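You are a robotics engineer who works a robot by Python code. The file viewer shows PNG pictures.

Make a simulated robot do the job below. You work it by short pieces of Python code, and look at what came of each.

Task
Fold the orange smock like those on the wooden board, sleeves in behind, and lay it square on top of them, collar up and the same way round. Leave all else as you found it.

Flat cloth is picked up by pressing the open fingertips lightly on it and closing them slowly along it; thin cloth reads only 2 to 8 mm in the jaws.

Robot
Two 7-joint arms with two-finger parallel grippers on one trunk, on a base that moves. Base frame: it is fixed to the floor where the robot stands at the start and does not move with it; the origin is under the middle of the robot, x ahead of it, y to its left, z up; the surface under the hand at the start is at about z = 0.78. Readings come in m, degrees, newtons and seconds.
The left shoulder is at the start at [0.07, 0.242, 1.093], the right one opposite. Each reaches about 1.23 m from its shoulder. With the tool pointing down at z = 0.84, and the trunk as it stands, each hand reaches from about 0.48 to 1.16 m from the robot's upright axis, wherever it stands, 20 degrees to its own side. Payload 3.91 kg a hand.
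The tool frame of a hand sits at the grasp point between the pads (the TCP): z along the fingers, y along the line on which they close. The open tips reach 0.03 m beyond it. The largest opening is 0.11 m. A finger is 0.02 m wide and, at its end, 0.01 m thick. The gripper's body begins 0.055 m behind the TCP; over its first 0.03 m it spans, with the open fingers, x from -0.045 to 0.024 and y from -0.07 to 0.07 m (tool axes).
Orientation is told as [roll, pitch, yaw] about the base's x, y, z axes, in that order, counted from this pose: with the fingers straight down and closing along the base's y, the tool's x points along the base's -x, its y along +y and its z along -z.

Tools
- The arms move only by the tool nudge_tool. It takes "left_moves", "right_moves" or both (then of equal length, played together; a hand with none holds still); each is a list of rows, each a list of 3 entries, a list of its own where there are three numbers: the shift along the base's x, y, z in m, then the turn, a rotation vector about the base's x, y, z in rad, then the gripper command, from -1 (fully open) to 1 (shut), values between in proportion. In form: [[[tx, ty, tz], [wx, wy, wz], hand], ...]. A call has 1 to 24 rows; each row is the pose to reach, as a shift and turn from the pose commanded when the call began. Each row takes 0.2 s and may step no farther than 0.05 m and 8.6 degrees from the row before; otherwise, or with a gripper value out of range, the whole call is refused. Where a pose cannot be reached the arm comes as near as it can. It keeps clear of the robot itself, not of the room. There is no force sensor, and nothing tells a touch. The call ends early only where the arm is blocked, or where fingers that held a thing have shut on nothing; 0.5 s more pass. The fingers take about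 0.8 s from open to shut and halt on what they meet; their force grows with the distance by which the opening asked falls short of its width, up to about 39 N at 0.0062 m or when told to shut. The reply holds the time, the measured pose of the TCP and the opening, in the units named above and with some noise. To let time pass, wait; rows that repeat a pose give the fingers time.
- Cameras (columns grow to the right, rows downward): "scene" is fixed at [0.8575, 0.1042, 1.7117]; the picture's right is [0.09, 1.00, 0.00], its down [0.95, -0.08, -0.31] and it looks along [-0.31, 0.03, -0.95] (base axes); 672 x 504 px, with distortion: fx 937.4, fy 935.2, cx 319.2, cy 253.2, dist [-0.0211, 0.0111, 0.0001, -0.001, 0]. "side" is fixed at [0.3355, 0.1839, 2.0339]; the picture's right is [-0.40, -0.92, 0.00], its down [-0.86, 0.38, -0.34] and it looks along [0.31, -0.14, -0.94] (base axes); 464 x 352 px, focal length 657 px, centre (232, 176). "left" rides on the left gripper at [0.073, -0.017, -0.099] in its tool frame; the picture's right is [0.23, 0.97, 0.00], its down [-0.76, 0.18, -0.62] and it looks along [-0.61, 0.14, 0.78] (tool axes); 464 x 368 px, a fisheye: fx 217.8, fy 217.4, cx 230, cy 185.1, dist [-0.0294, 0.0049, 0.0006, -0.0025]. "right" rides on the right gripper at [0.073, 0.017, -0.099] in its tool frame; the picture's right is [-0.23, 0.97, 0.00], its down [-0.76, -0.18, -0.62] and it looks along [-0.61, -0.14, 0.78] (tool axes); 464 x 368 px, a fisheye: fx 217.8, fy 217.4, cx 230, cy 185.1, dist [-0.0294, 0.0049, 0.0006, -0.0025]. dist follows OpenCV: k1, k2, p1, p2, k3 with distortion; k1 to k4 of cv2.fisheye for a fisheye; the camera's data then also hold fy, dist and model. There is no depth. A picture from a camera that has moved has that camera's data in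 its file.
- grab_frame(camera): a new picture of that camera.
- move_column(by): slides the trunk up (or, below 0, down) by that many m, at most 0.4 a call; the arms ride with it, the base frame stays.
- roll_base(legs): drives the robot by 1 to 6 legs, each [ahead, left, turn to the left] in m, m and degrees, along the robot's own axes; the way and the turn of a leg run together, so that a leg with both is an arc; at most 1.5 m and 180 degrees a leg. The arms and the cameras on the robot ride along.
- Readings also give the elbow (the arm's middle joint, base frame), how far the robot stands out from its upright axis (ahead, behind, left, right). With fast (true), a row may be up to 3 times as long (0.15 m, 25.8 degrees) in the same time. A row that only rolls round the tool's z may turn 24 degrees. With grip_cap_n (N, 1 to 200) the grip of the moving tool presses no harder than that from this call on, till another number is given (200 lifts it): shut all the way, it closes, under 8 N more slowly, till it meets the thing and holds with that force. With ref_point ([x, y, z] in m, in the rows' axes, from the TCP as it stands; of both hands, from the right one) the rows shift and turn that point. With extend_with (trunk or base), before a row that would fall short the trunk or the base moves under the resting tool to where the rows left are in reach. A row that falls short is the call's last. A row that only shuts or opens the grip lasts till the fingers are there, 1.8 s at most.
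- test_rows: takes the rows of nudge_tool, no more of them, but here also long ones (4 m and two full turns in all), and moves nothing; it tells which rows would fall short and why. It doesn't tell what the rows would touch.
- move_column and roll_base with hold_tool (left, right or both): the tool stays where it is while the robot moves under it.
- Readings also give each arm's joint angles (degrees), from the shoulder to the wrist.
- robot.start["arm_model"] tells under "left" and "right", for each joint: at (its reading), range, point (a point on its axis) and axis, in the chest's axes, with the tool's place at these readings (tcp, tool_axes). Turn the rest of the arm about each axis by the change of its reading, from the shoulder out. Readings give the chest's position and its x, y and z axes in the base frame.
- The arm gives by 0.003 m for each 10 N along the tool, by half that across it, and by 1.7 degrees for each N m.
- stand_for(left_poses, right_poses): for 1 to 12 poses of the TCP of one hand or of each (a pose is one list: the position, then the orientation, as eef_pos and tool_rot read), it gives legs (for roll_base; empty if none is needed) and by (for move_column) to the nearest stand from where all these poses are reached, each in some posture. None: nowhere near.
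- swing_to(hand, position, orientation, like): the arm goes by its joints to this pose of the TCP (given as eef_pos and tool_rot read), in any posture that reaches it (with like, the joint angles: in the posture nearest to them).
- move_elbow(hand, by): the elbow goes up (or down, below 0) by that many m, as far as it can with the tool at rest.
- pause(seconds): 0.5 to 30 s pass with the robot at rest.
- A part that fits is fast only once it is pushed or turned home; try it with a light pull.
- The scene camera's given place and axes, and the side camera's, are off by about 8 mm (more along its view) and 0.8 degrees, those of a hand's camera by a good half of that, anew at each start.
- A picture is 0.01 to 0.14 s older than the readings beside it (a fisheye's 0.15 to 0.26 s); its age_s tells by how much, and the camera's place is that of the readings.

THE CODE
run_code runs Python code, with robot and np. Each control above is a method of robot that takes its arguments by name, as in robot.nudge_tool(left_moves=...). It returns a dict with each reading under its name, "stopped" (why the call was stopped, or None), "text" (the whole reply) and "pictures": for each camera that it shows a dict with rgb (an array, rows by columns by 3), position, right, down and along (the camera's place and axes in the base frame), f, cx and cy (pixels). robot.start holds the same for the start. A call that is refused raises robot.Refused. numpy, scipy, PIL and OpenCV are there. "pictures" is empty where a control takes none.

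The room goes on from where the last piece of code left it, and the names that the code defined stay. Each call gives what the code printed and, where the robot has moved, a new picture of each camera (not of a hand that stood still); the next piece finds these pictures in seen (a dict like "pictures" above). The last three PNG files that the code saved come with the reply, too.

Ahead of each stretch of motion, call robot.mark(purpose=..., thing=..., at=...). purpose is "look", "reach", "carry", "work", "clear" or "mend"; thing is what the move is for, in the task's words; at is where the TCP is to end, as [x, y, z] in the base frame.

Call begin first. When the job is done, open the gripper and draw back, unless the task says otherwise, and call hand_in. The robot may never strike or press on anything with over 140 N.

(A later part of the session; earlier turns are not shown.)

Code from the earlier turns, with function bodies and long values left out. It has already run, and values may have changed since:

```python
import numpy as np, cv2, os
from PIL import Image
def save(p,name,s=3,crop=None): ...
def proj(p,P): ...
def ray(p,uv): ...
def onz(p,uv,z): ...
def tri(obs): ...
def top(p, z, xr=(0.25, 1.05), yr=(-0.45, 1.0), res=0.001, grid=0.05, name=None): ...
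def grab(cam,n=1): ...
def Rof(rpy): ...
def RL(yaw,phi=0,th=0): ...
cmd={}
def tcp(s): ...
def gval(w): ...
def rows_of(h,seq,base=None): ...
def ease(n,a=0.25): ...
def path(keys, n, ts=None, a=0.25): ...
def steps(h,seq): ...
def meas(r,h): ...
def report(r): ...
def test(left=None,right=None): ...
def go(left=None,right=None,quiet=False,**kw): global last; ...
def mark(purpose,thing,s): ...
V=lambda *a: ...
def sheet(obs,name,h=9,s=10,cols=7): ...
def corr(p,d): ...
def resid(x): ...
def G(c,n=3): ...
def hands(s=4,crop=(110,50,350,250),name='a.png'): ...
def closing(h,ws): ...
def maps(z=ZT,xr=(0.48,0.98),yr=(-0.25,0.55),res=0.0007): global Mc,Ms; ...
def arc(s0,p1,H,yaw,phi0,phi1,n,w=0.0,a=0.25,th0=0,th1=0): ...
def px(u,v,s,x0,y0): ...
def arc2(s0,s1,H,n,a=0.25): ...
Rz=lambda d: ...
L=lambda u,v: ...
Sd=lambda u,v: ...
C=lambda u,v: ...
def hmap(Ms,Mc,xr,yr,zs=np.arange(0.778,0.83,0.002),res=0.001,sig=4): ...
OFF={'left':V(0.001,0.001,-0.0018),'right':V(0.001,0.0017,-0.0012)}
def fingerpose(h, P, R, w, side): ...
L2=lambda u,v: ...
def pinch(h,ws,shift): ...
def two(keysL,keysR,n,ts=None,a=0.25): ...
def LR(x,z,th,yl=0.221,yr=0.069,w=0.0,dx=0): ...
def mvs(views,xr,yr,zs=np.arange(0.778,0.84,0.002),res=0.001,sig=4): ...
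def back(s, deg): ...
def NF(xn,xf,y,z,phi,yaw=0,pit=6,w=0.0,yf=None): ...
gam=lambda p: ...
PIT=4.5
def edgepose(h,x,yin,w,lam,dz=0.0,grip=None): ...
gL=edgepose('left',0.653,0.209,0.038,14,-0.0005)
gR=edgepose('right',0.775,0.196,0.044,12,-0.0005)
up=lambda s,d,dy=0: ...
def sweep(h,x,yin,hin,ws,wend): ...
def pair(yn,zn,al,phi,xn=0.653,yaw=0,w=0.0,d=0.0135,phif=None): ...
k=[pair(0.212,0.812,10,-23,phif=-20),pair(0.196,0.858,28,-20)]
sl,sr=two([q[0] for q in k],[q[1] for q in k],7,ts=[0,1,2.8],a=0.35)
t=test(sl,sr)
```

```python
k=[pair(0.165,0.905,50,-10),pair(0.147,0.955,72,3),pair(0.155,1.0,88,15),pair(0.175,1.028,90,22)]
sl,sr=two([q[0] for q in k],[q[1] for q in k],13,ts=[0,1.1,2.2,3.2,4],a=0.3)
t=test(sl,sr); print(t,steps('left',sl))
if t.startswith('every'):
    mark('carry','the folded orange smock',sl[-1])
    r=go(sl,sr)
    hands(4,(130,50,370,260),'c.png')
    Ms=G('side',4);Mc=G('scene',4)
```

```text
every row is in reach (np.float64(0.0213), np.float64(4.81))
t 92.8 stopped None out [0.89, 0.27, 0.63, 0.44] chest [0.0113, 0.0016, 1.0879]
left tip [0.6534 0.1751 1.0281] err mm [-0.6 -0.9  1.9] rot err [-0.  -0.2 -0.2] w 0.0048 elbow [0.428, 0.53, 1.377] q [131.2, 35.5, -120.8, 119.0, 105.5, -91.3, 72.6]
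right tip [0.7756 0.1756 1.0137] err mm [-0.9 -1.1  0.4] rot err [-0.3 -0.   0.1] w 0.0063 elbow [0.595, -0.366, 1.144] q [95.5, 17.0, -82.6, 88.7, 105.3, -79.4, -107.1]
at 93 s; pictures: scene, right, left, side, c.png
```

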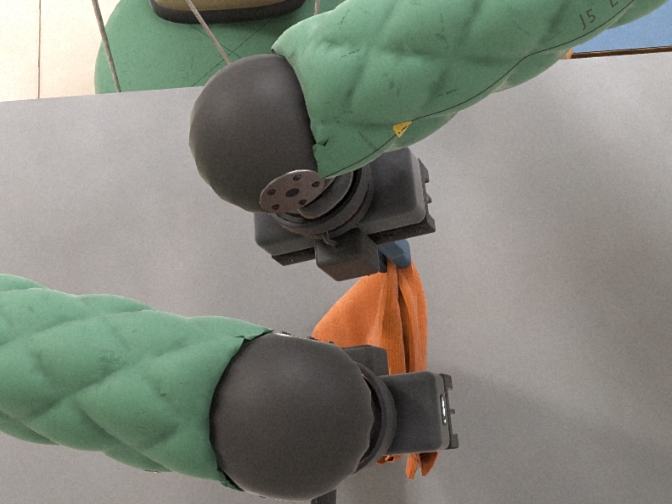

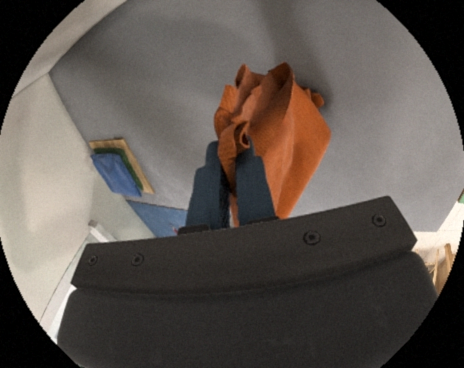

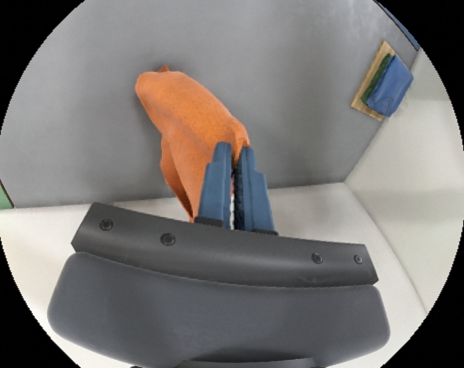

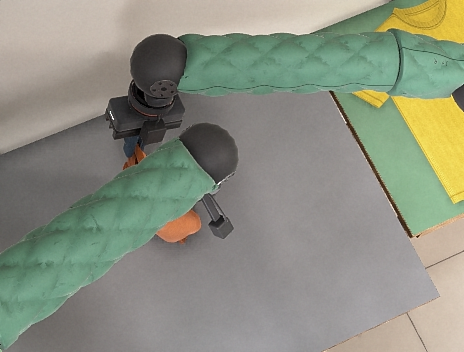

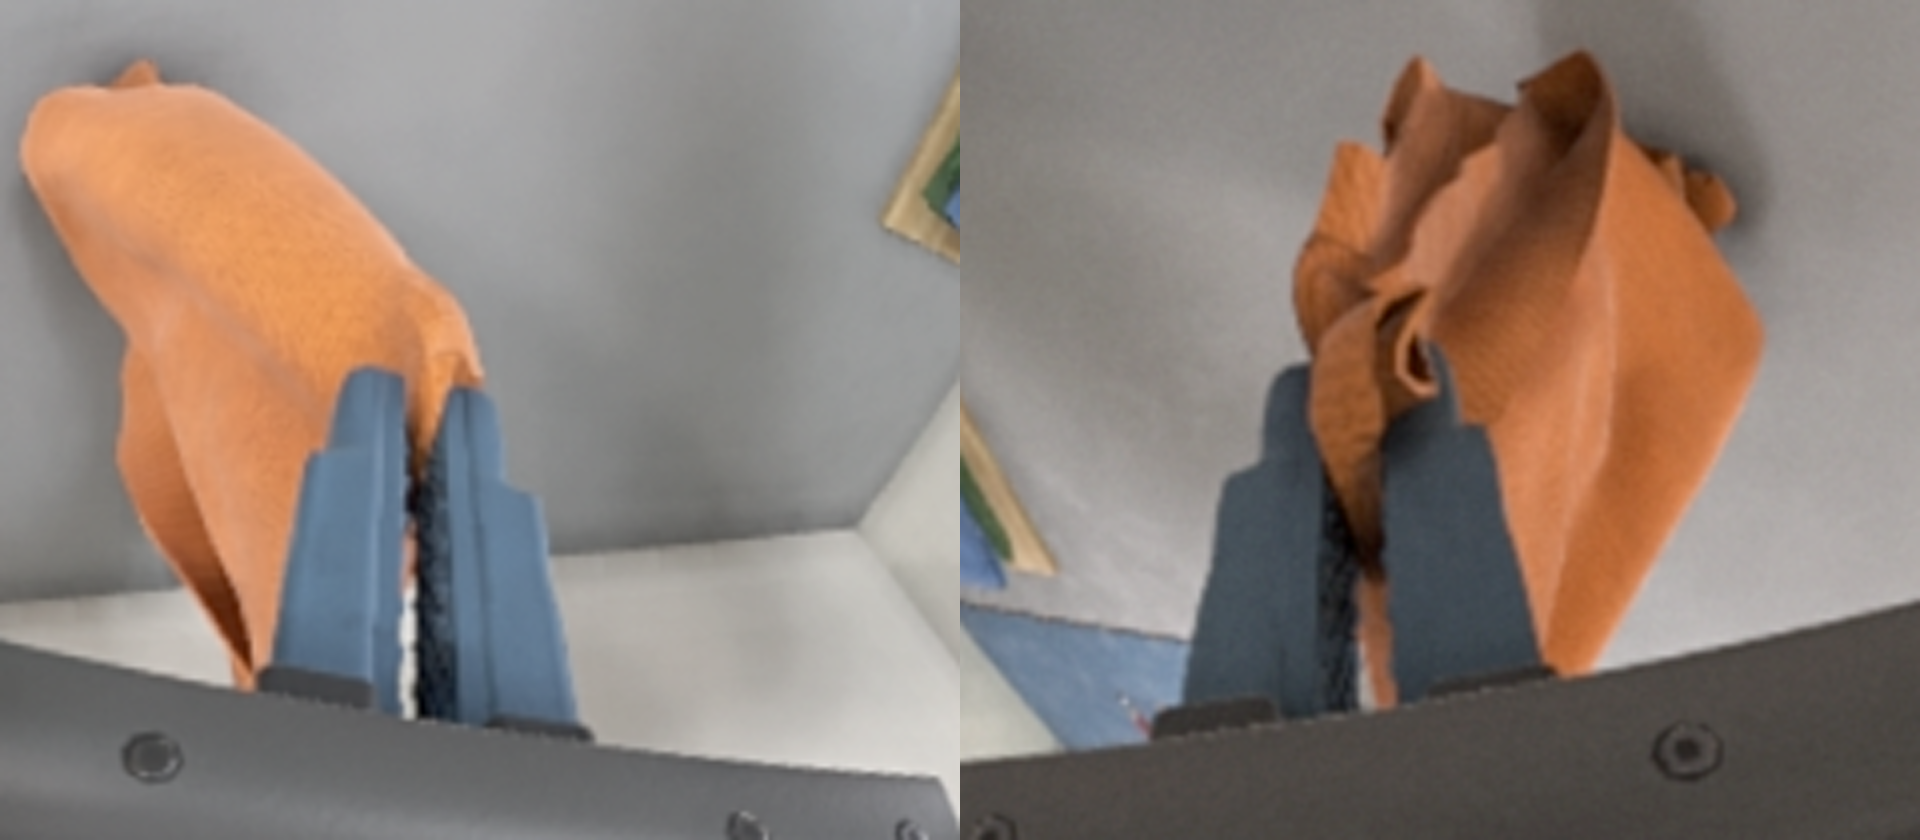

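```python
Ml=G('left',8);Mr=G('right',8)
B2=Ml;B3=Mr
save(gam(Ml),'a.png',8,(120,50,270,230)); save(gam(Mr),'b.png',8,(195,45,350,230))
i1=cv2.resize(gam(Mc)[240:500,290:460],None,fx=4,fy=4,interpolation=cv2.INTER_CUBIC); i2=cv2.resize(gam(Ms)[130:260,110:220],None,fx=8,fy=8,interpolation=cv2.INTER_CUBIC)
Image.fromarray(np.hstack([i1,i2])).save('c.png')
```

```text
at 95 s; pictures: a.png, b.png, c.png
```

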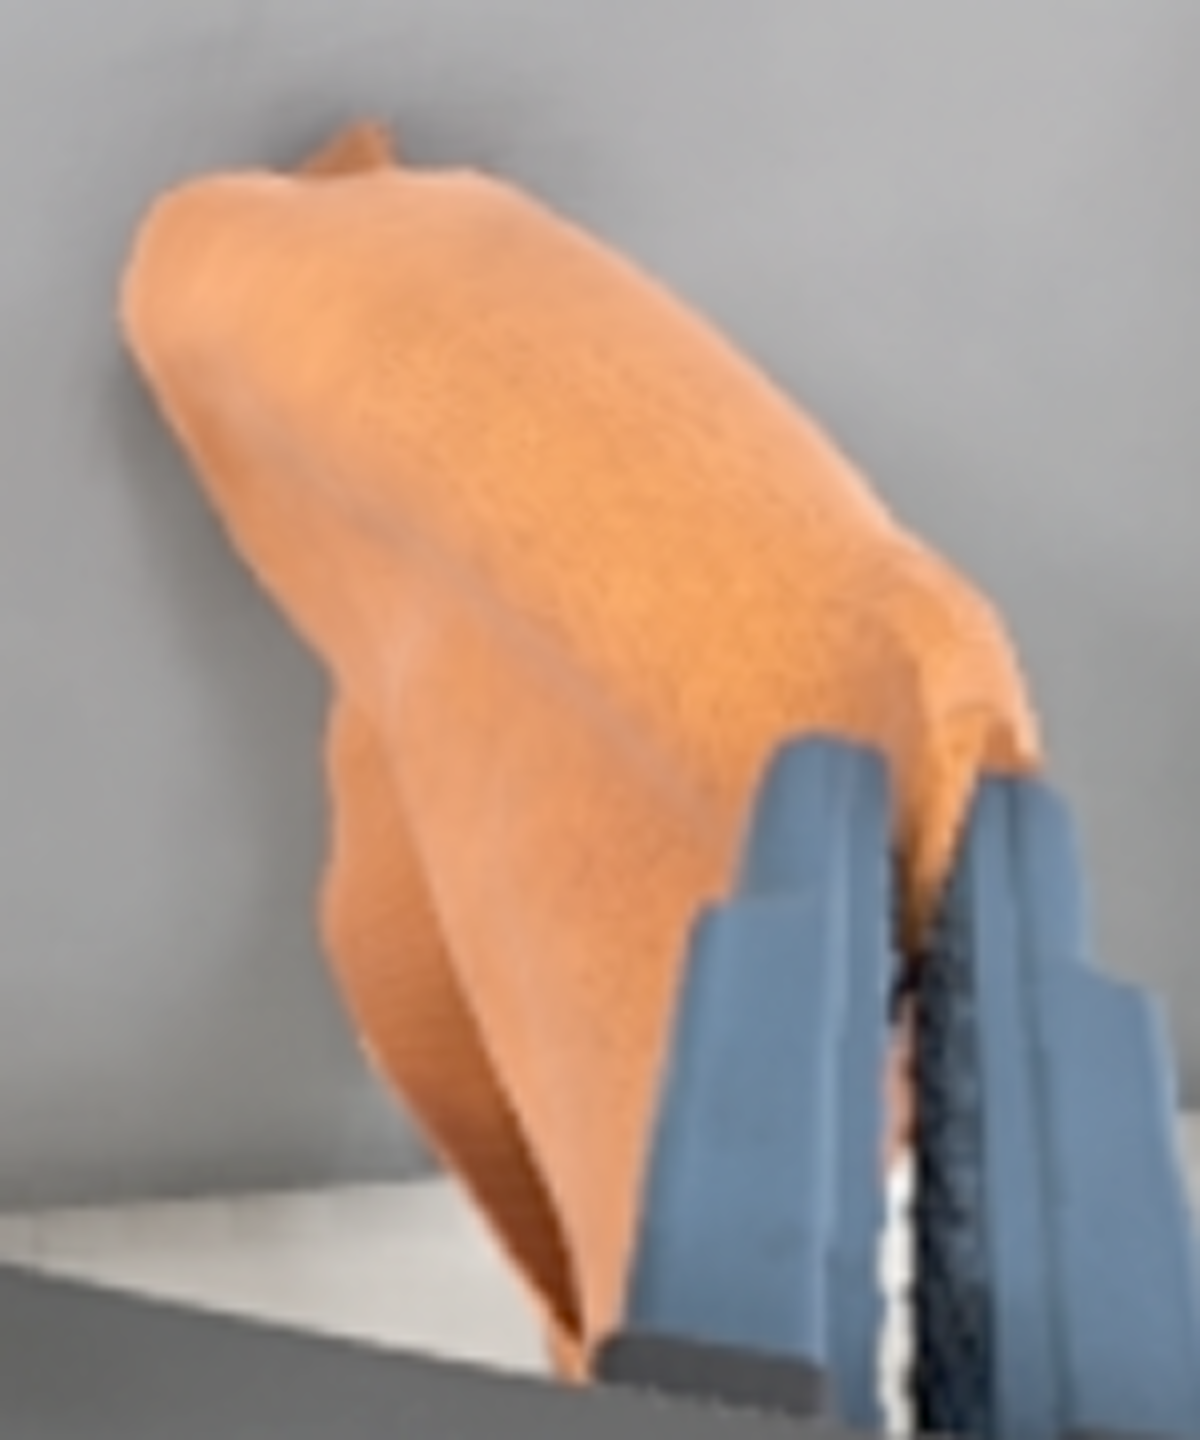

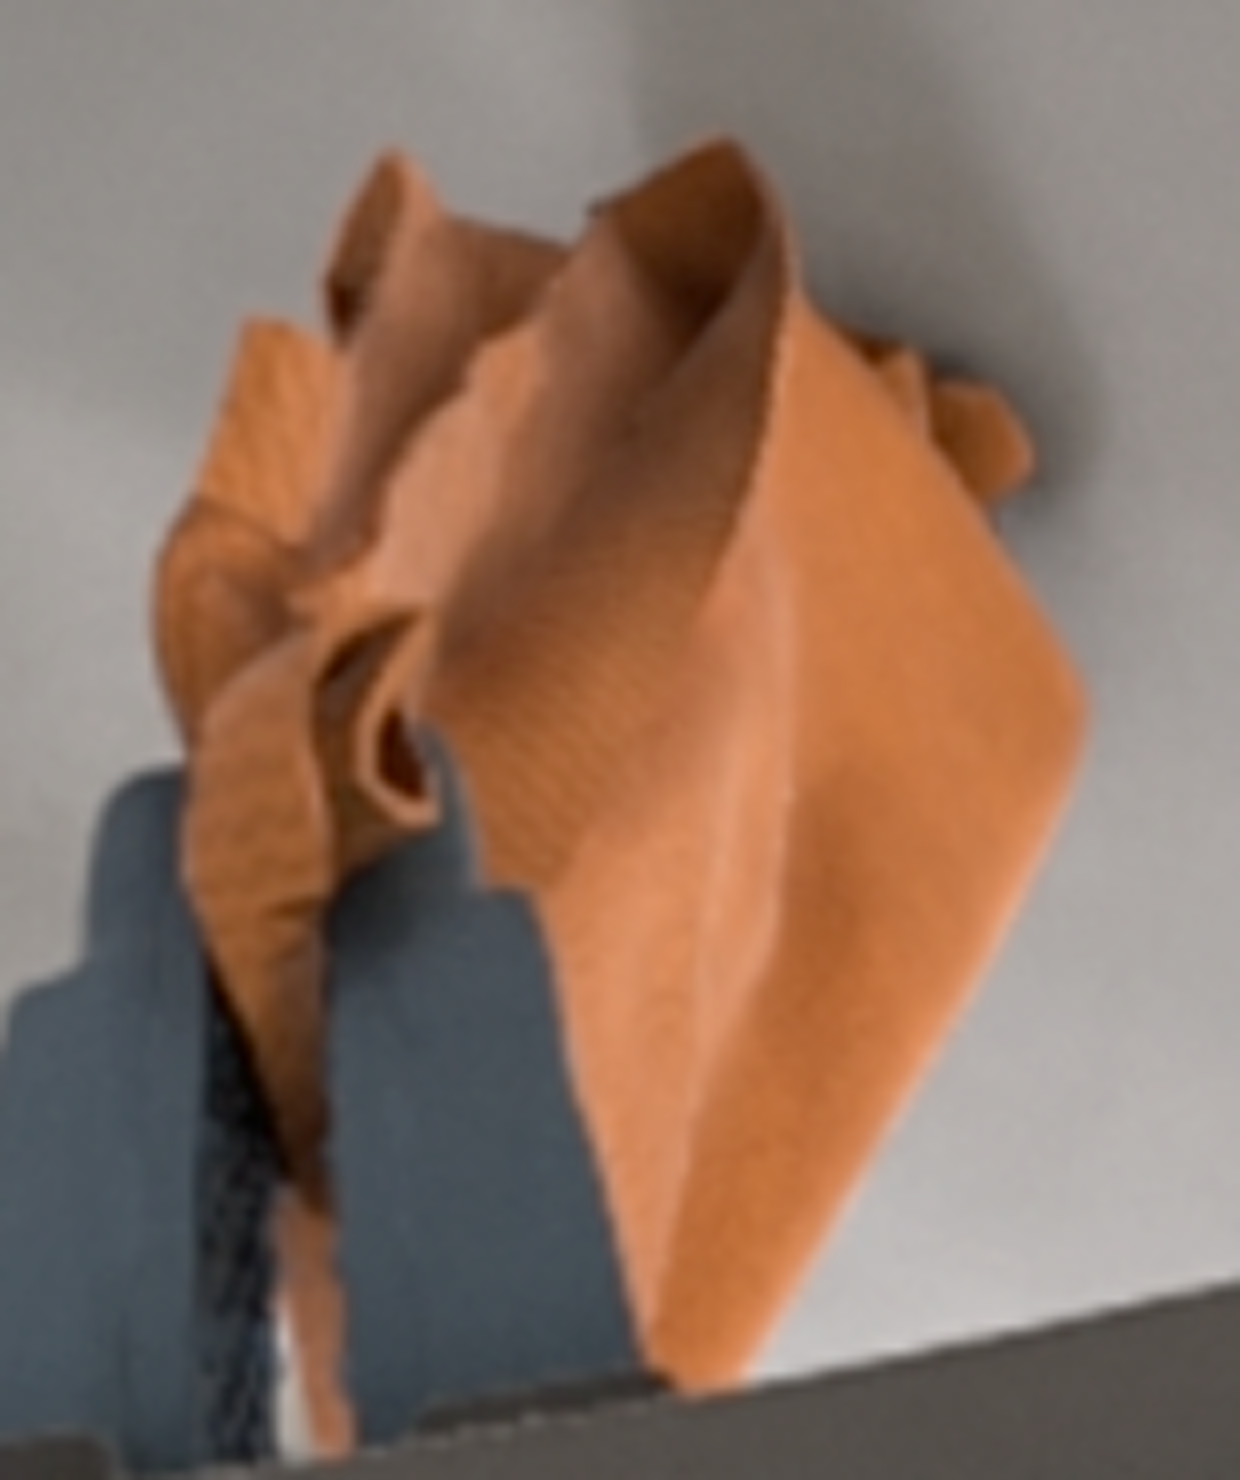

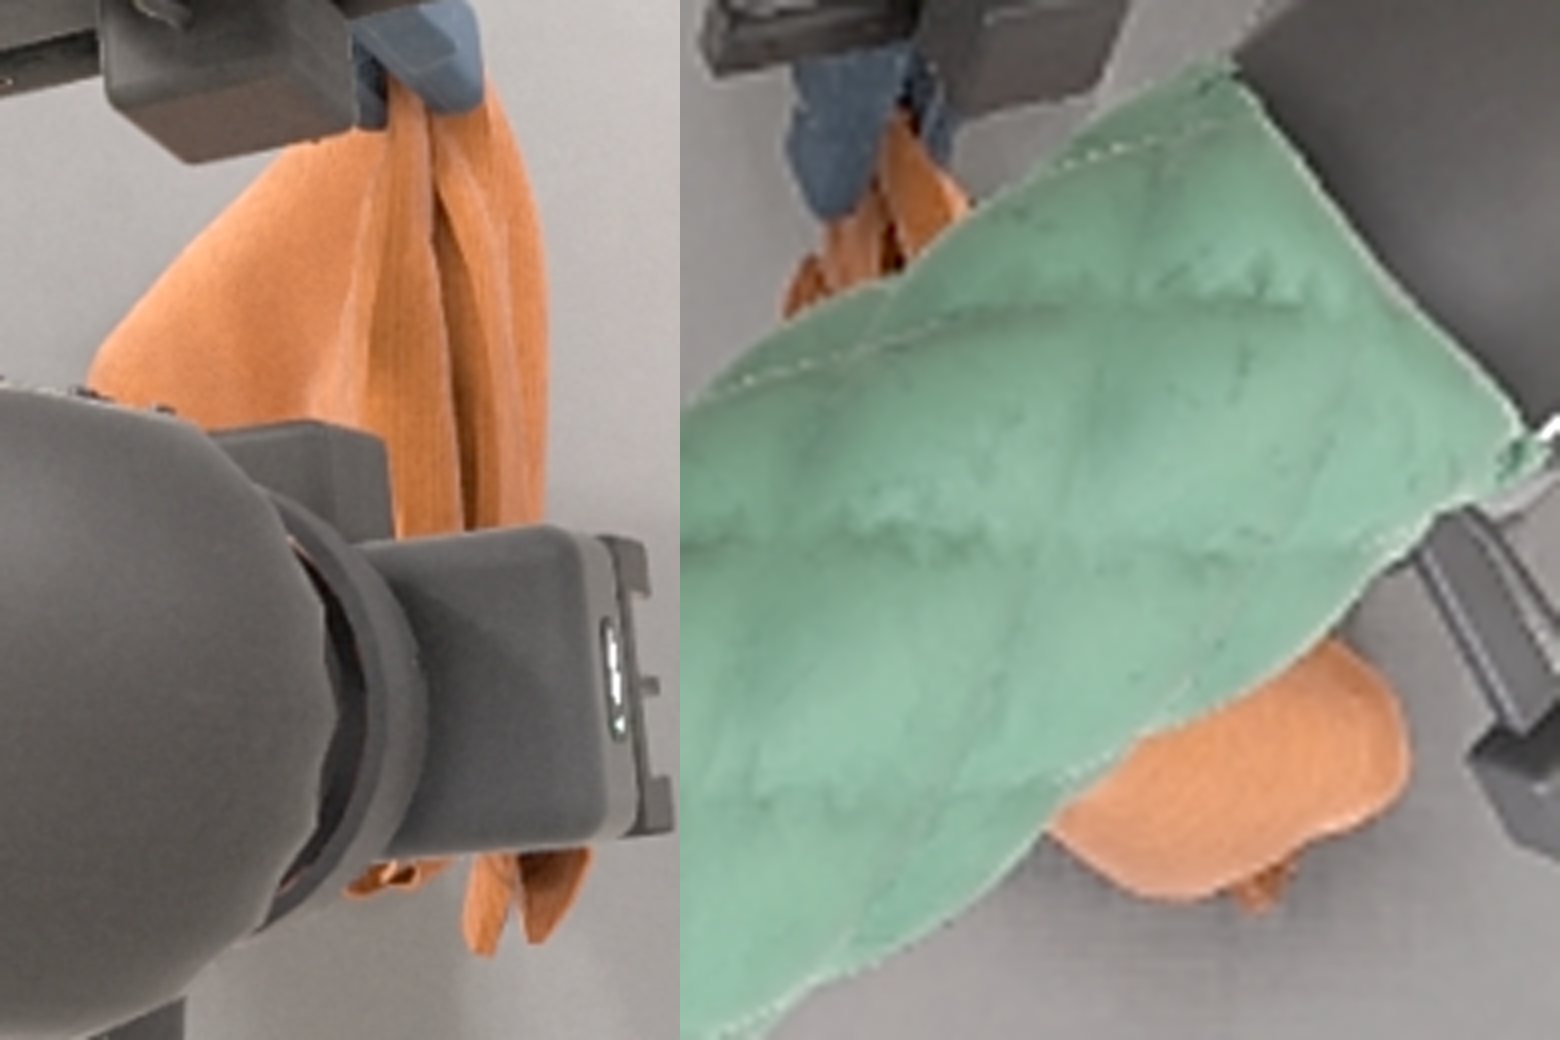

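```python
l=lambda u,v:(Ml,px(u,v,8,120,50)); rr_=lambda u,v:(Mr,px(u,v,8,195,45)); c=lambda u,v:(Mc,px(u,v,4,290,240)); s_=lambda u,v:(Ms,px(u-680,v,8,110,130))
print('cuff tip L+side',tri([l(375,122),s_(1258,910)]))
print('cuff tip L+R',tri([l(375,122),rr_(1030,455)]))
for q in (l(375,122),rr_(1030,455),rr_(905,350),s_(1258,910)): print([onz(*q,z).round(3) for z in (0.78,0.80,0.82)])
print('fold bottom corner',tri([l(122,300),rr_(1090,720),c(92,380),s_(1410,740)]))
print('collar tip low',tri([rr_(395,150),c(482,953)]))
print('collar tip high',tri([rr_(250,320),c(535,940)]))
print('hem low',tri([rr_(725,140),c(350,890)]))
```

```text
cuff tip L+side (array([0.65514953, 0.15252473, 0.78492057]), [array([-0. ,  0.3]), array([0.1, 0.3])])
cuff tip L+R (array([0.6754608 , 0.13769268, 0.71520399]), [array([-12.2,   1.3]), array([-11.3,   2.1])])
[array([0.656, 0.153, 0.78 ]), array([0.651, 0.151, 0.8  ]), array([0.646, 0.148, 0.82 ])]
[array([0.708, 0.115, 0.78 ]), array([0.717, 0.115, 0.8  ]), array([0.725, 0.115, 0.82 ])]
[array([0.731, 0.139, 0.78 ]), array([0.739, 0.137, 0.8  ]), array([0.746, 0.136, 0.82 ])]
[array([0.657, 0.152, 0.78 ]), array([0.652, 0.153, 0.8  ]), array([0.647, 0.154, 0.82 ])]
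fold bottom corner (array([0.67118499, 0.10546905, 0.8320077 ]), [array([ 0.3, -4.2]), array([-0.5,  2.9]), array([-0.7,  6.2]), array([-1. , -1.9])])
collar tip low (array([0.81468447, 0.17543606, 0.9438484 ]), [array([2.2, 2.4]), array([2.1, 3. ])])
collar tip high (array([0.81245301, 0.18012442, 0.98295642]), [array([-0.8, -0.7]), array([-0.6, -0.8])])
hem low (array([0.79074073, 0.15702907, 0.84259985]), [array([1.3, 0.7]), array([1.8, 1. ])])
at 95 s; pictures: none, as the robot has not moved
```

```python
for ph in (35,42,48):
    k=[pair(0.135,1.0,100,24),pair(0.075,0.968,112,27),pair(0.0,0.925,135,32),pair(-0.05,0.865,158,(32+ph)/2),pair(-0.072,0.808,178,ph)]
    sl,sr=two([q[0] for q in k],[q[1] for q in k],17,ts=[0,0.8,1.9,3.3,4.6,5.7],a=0.25)
    print(ph,test(sl,sr),steps('left',sl))
```

```text
35 every row is in reach (np.float64(0.0271), np.float64(1.48))
42 every row is in reach (np.float64(0.0271), np.float64(1.76))
48 every row is in reach (np.float64(0.0271), np.float64(2.82))
at 95 s; pictures: scene, side
```

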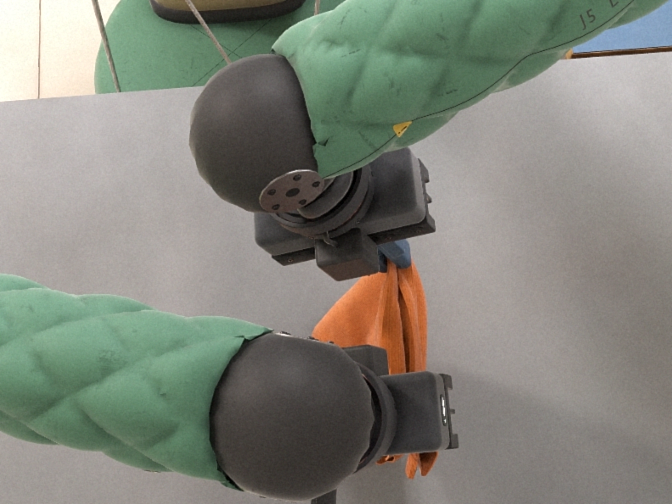

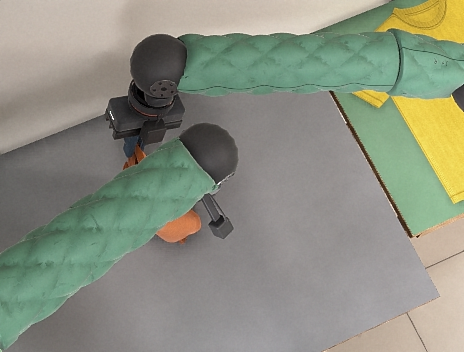

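```python
ph=42
k=[pair(0.135,1.0,100,24),pair(0.075,0.968,112,27),pair(0.0,0.925,135,32),pair(-0.05,0.865,158,37),pair(-0.072,0.802,178,ph)]
sl,sr=two([q[0] for q in k],[q[1] for q in k],18,ts=[0,0.8,1.9,3.3,4.6,5.8],a=0.25)
mark('mend','the orange smock, whose sleeves slid out',sl[-1])
r=go(sl,sr)
maps(z=0.79,xr=(0.55,0.93),yr=(-0.15,0.35),res=0.0005)
hands(2,(0,0,464,300),'c.png')
```

```text
t 99.5 stopped None out [0.88, 0.27, 0.32, 0.68] chest [0.0113, -0.0036, 1.0881]
left tip [ 0.6533 -0.0718  0.802 ] err mm [-0.7 -0.8  1.8] rot err [-0.  -0.2 -0.3] w 0.0046 elbow [0.577, 0.183, 1.271] q [112.1, -3.1, -126.3, 99.0, 105.2, -93.6, 91.1]
right tip [ 0.7751 -0.0577  0.8012] err mm [-1.4 -0.9  0.9] rot err [-0.2 -0.   0.2] w 0.0063 elbow [0.467, -0.593, 0.9711] q [72.4, 44.1, -78.7, 101.1, 106.4, -60.0, -130.7]
at 100 s; pictures: scene, right, left, side, a.png, b.png, c.png
```

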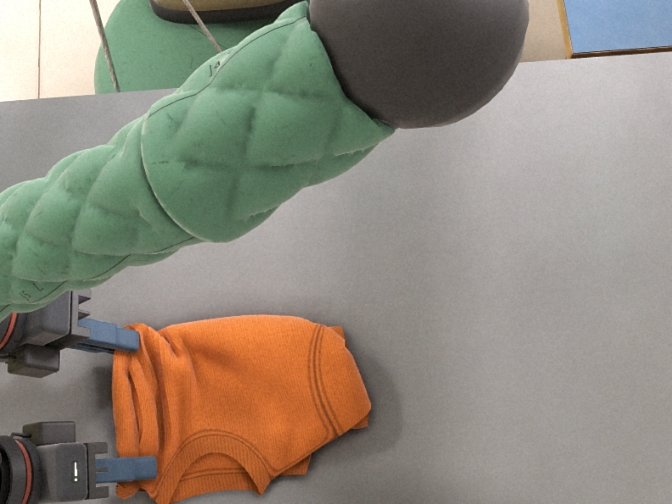

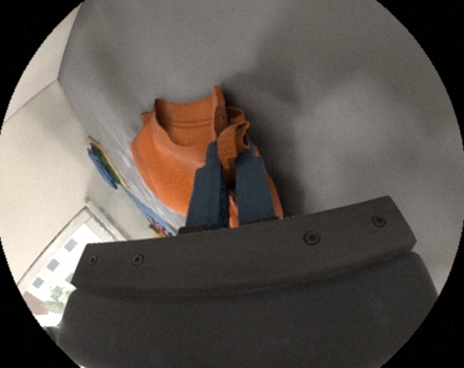

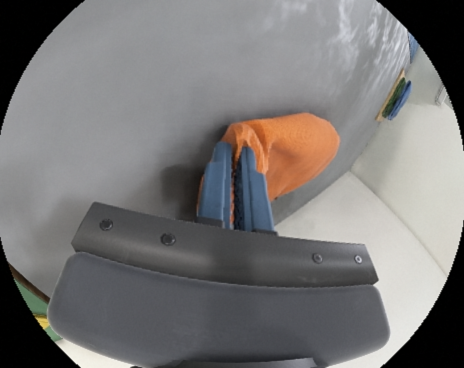

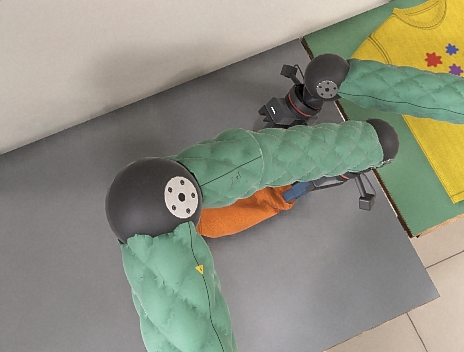

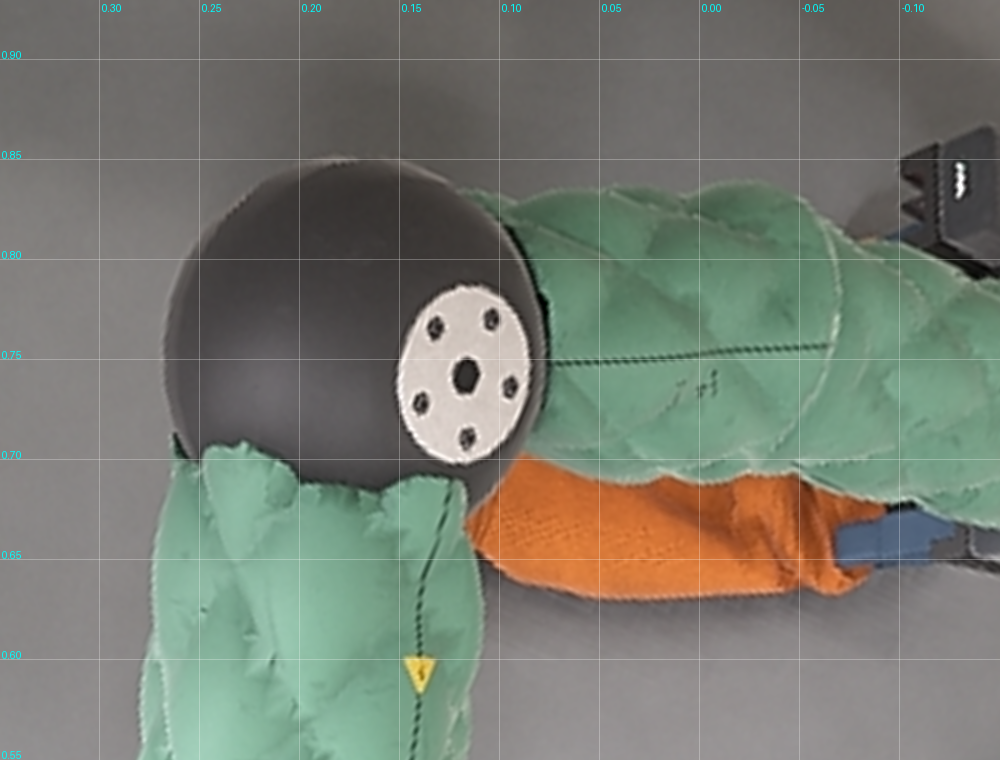

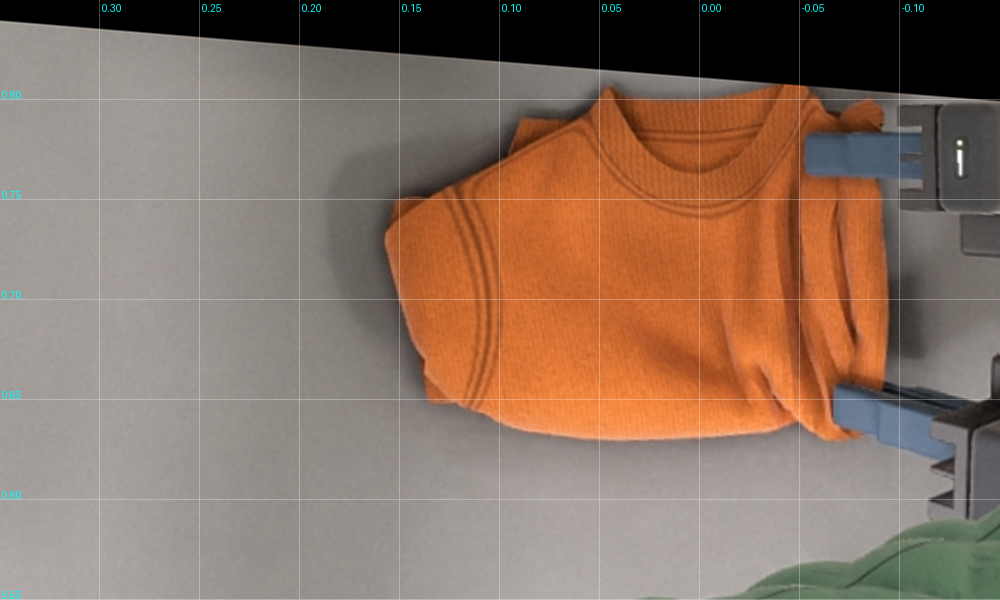

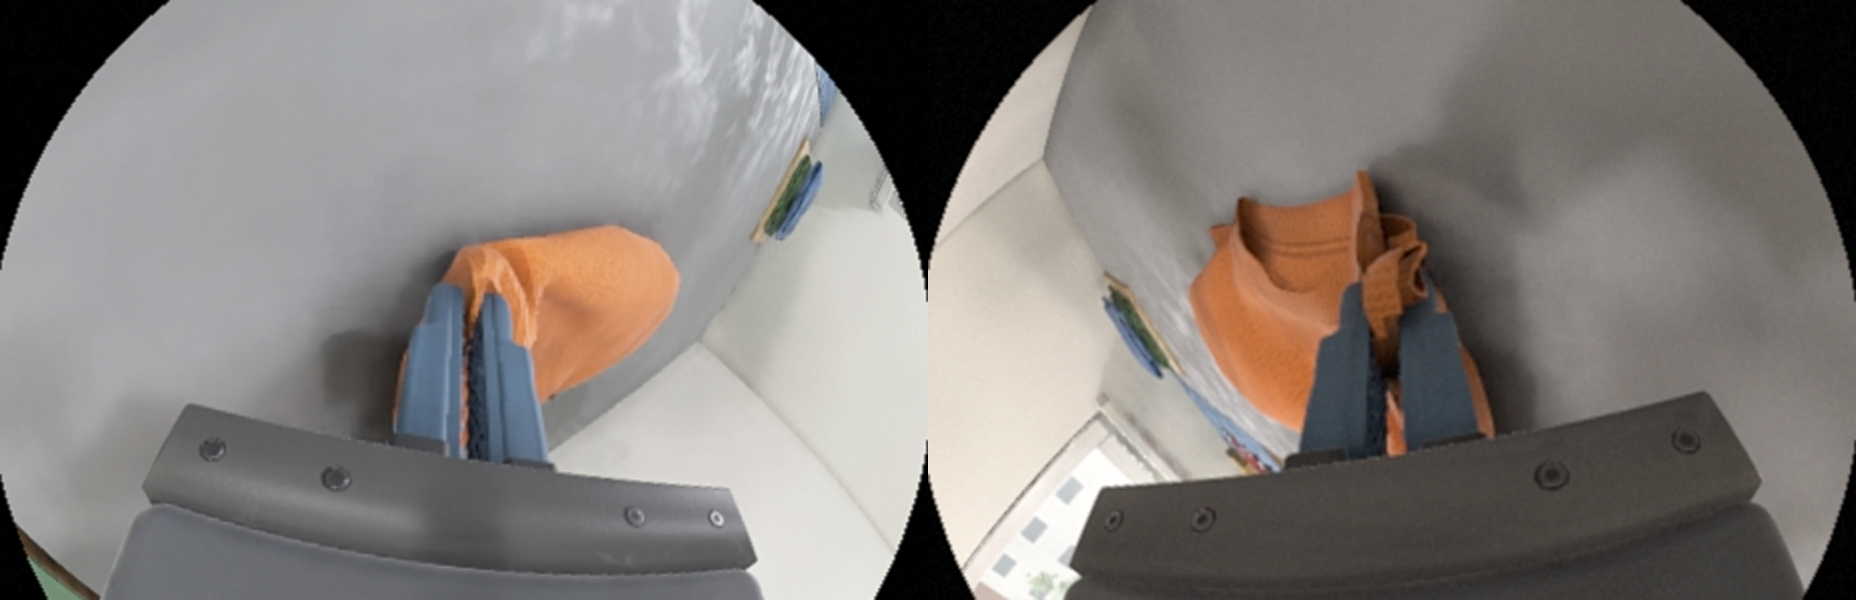

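```python
k1=pair(-0.092,0.801,180,42,xn=0.703)
sl,sr=two([k1[0]],[k1[1]],6,a=0.4)
k2=pair(-0.089,0.803,180,42,xn=0.703,w=0.014); k3=pair(-0.088,0.805,180,42,xn=0.703,w=0.022)
sl+=[k2[0],k3[0]]; sr+=[k2[1],k3[1]]
k4=pair(-0.118,0.822,180,40,xn=0.703,w=0.024)
eL=(V(0.76,0.13,0.90),RL(-35,5),0.03); eR=(V(0.82,-0.14,0.89),RL(140,20),0.03)
sl+=path([k3[0],k4[0],(V(0.705,-0.105,0.875),RL(-3,32,-4),0.026),(V(0.725,0.0,0.905),RL(-18,18,-2),0.03),eL],16,ts=[0,2.5,5.5,10,15],a=0.2)
sr+=path([k3[1],k4[1],(V(0.825,-0.13,0.865),RL(170,32,4),0.026),eR],16,ts=[0,2.5,6,15],a=0.2)
t=test(sl,sr); print(t,steps('left',sl),steps('right',sr))
if t.startswith('every'):
    mark('mend','the orange smock, whose sleeves slid out',sl[-1])
    r=go(sl,sr)
    maps(z=0.795,xr=(0.6,0.95),yr=(-0.18,0.25),res=0.0004)
    hands(2,(0,0,464,300),'c.png')
```

```text
every row is in reach (np.float64(0.0343), np.float64(5.23)) (np.float64(0.0197), np.float64(3.99))
t 104.9 stopped None out [0.89, 0.27, 0.62, 0.68] chest [0.0115, -0.0008, 1.0884]
left tip [0.7587 0.1293 0.9019] err mm [-1.3 -0.7  1.9] rot err [ 0.2 -0.  -0. ] w 0.0307 elbow [0.501, 0.528, 1.253] q [112.7, 35.4, -115.1, 105.3, 102.4, -79.0, 29.4]
right tip [ 0.8195 -0.1402  0.8915] err mm [-0.5 -0.2  1.5] rot err [0.3 0.3 0.1] w 0.0283 elbow [0.482, -0.594, 1.083] q [88.8, 44.4, -86.5, 97.9, 101.5, -76.5, -87.8]
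at 105 s; pictures: scene, right, left, side, a.png, b.png, c.png
```

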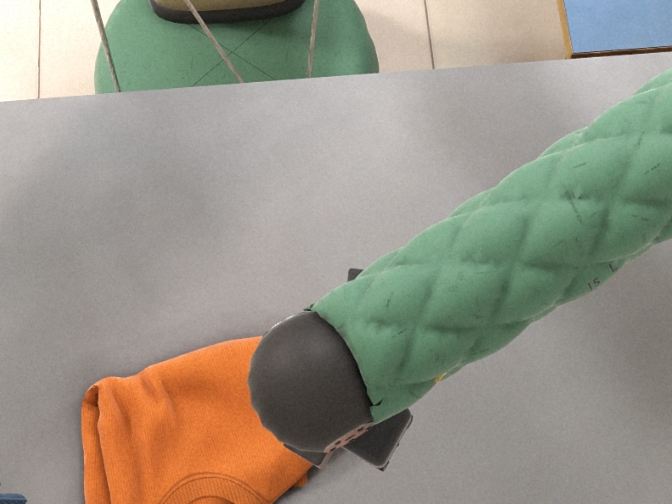

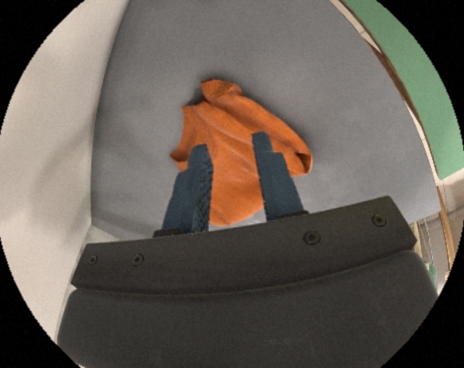

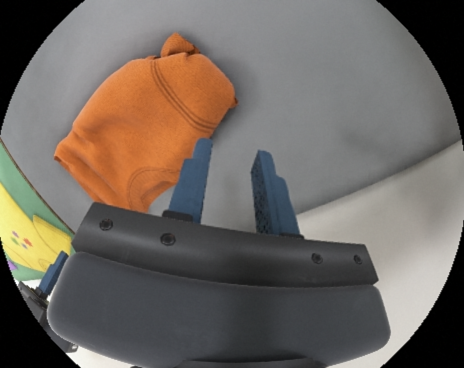

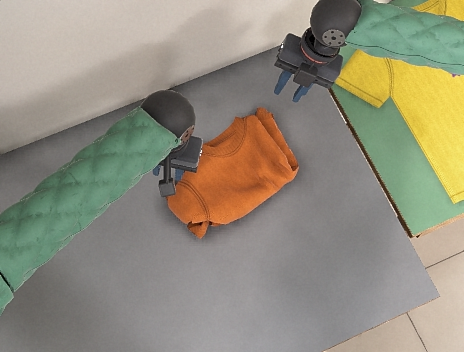

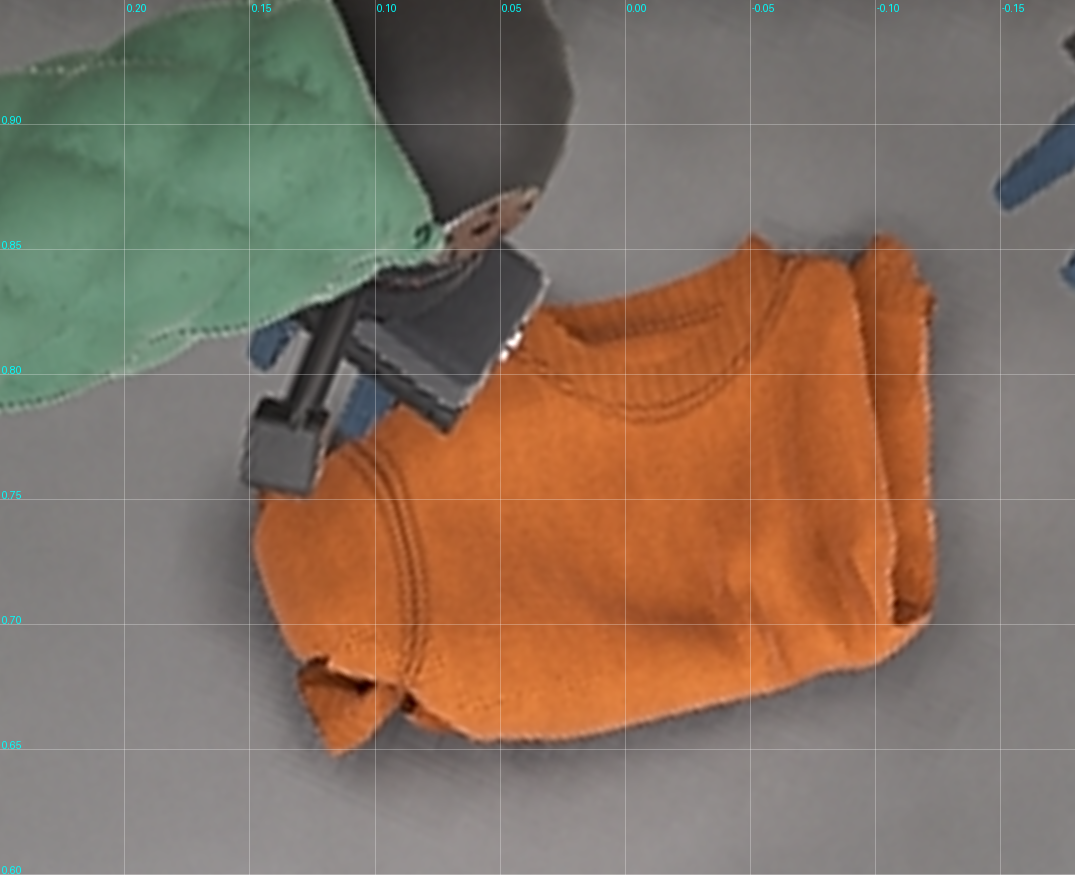

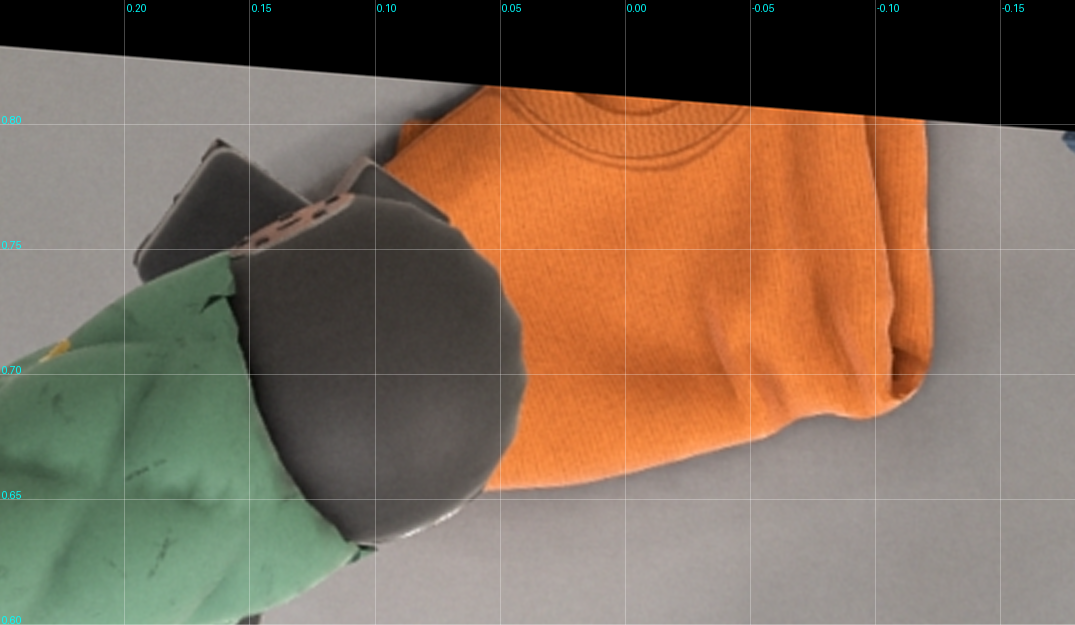

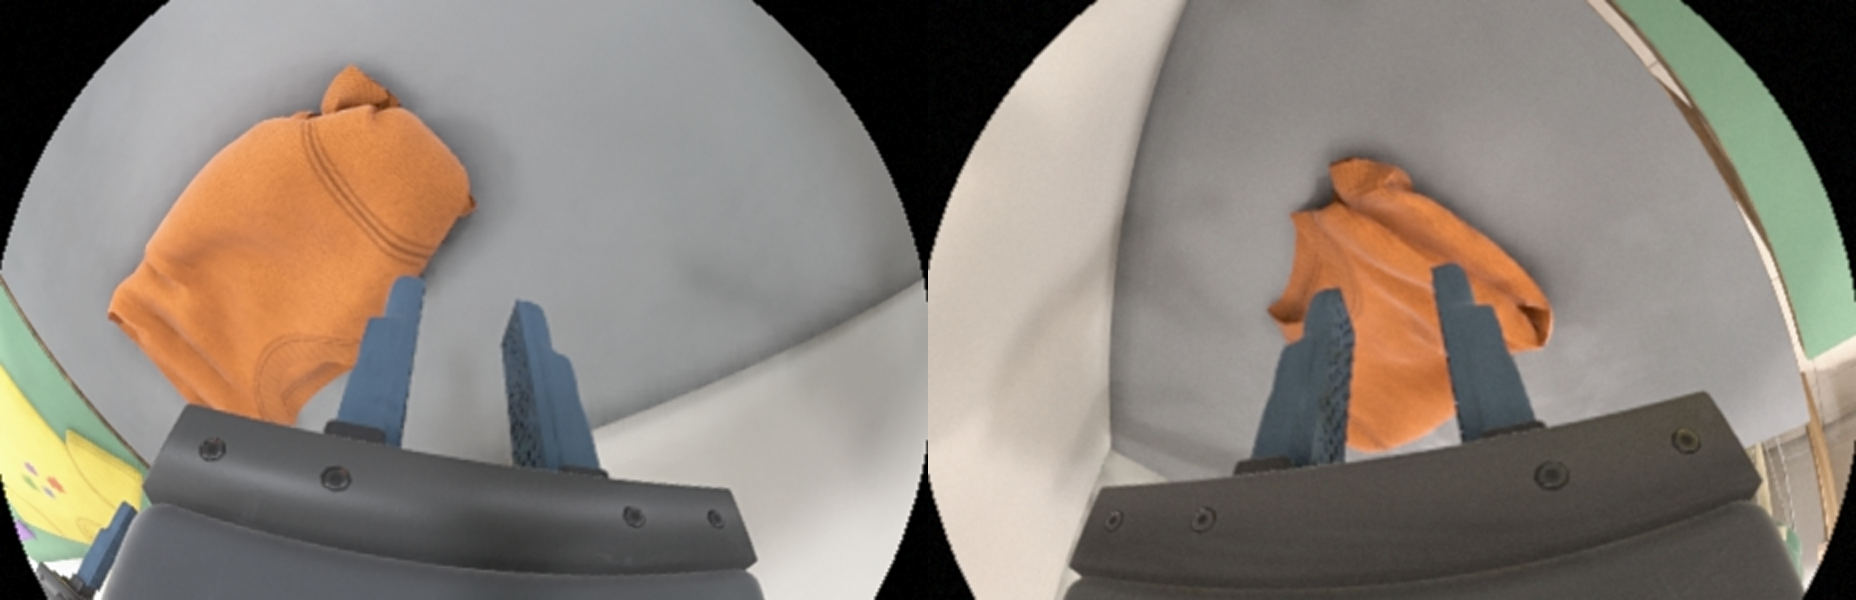

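```python
gL=(V(0.768,0.066,0.7875)+OFF['left'],RL(-74,-3),0.032); gR=(V(0.822,-0.073,0.7875)+OFF['right'],RL(106,3),0.032)
sl=path([cmd['left'],up(gL,0.045,0.01),gL],11,ts=[0,6.5,11]); sr=path([cmd['right'],up(gR,0.045,-0.01),gR],11,ts=[0,6.5,11])
t=test(sl,sr); print(t,steps('left',sl),steps('right',sr))
if t.startswith('every'):
    mark('mend','the shoulders of the orange smock',gL)
    r=go(sl,sr)
    hands(4,(120,60,360,250),'c.png')
```

```text
every row is in reach (np.float64(0.0174), np.float64(7.59)) (np.float64(0.0183), np.float64(7.23))
t 108.1 stopped None out [0.88, 0.27, 0.59, 0.59] chest [0.0117, -0.0, 1.0883]
left tip [0.7677 0.0664 0.788 ] err mm [-1.3 -0.6  2.3] rot err [ 0.1 -0.1  0.1] w 0.0307 elbow [0.539, 0.502, 1.17] q [101.6, 32.2, -113.0, 102.5, 96.8, -68.7, -6.8]
right tip [ 0.8225 -0.0714  0.789 ] err mm [-0.5 -0.1  2.7] rot err [-0.   0.2 -0.1] w 0.0314 elbow [0.546, -0.502, 1.08] q [89.5, 32.5, -96.8, 94.2, 90.1, -80.1, -44.2]
at 108 s; pictures: scene, right, left, side, c.png
```

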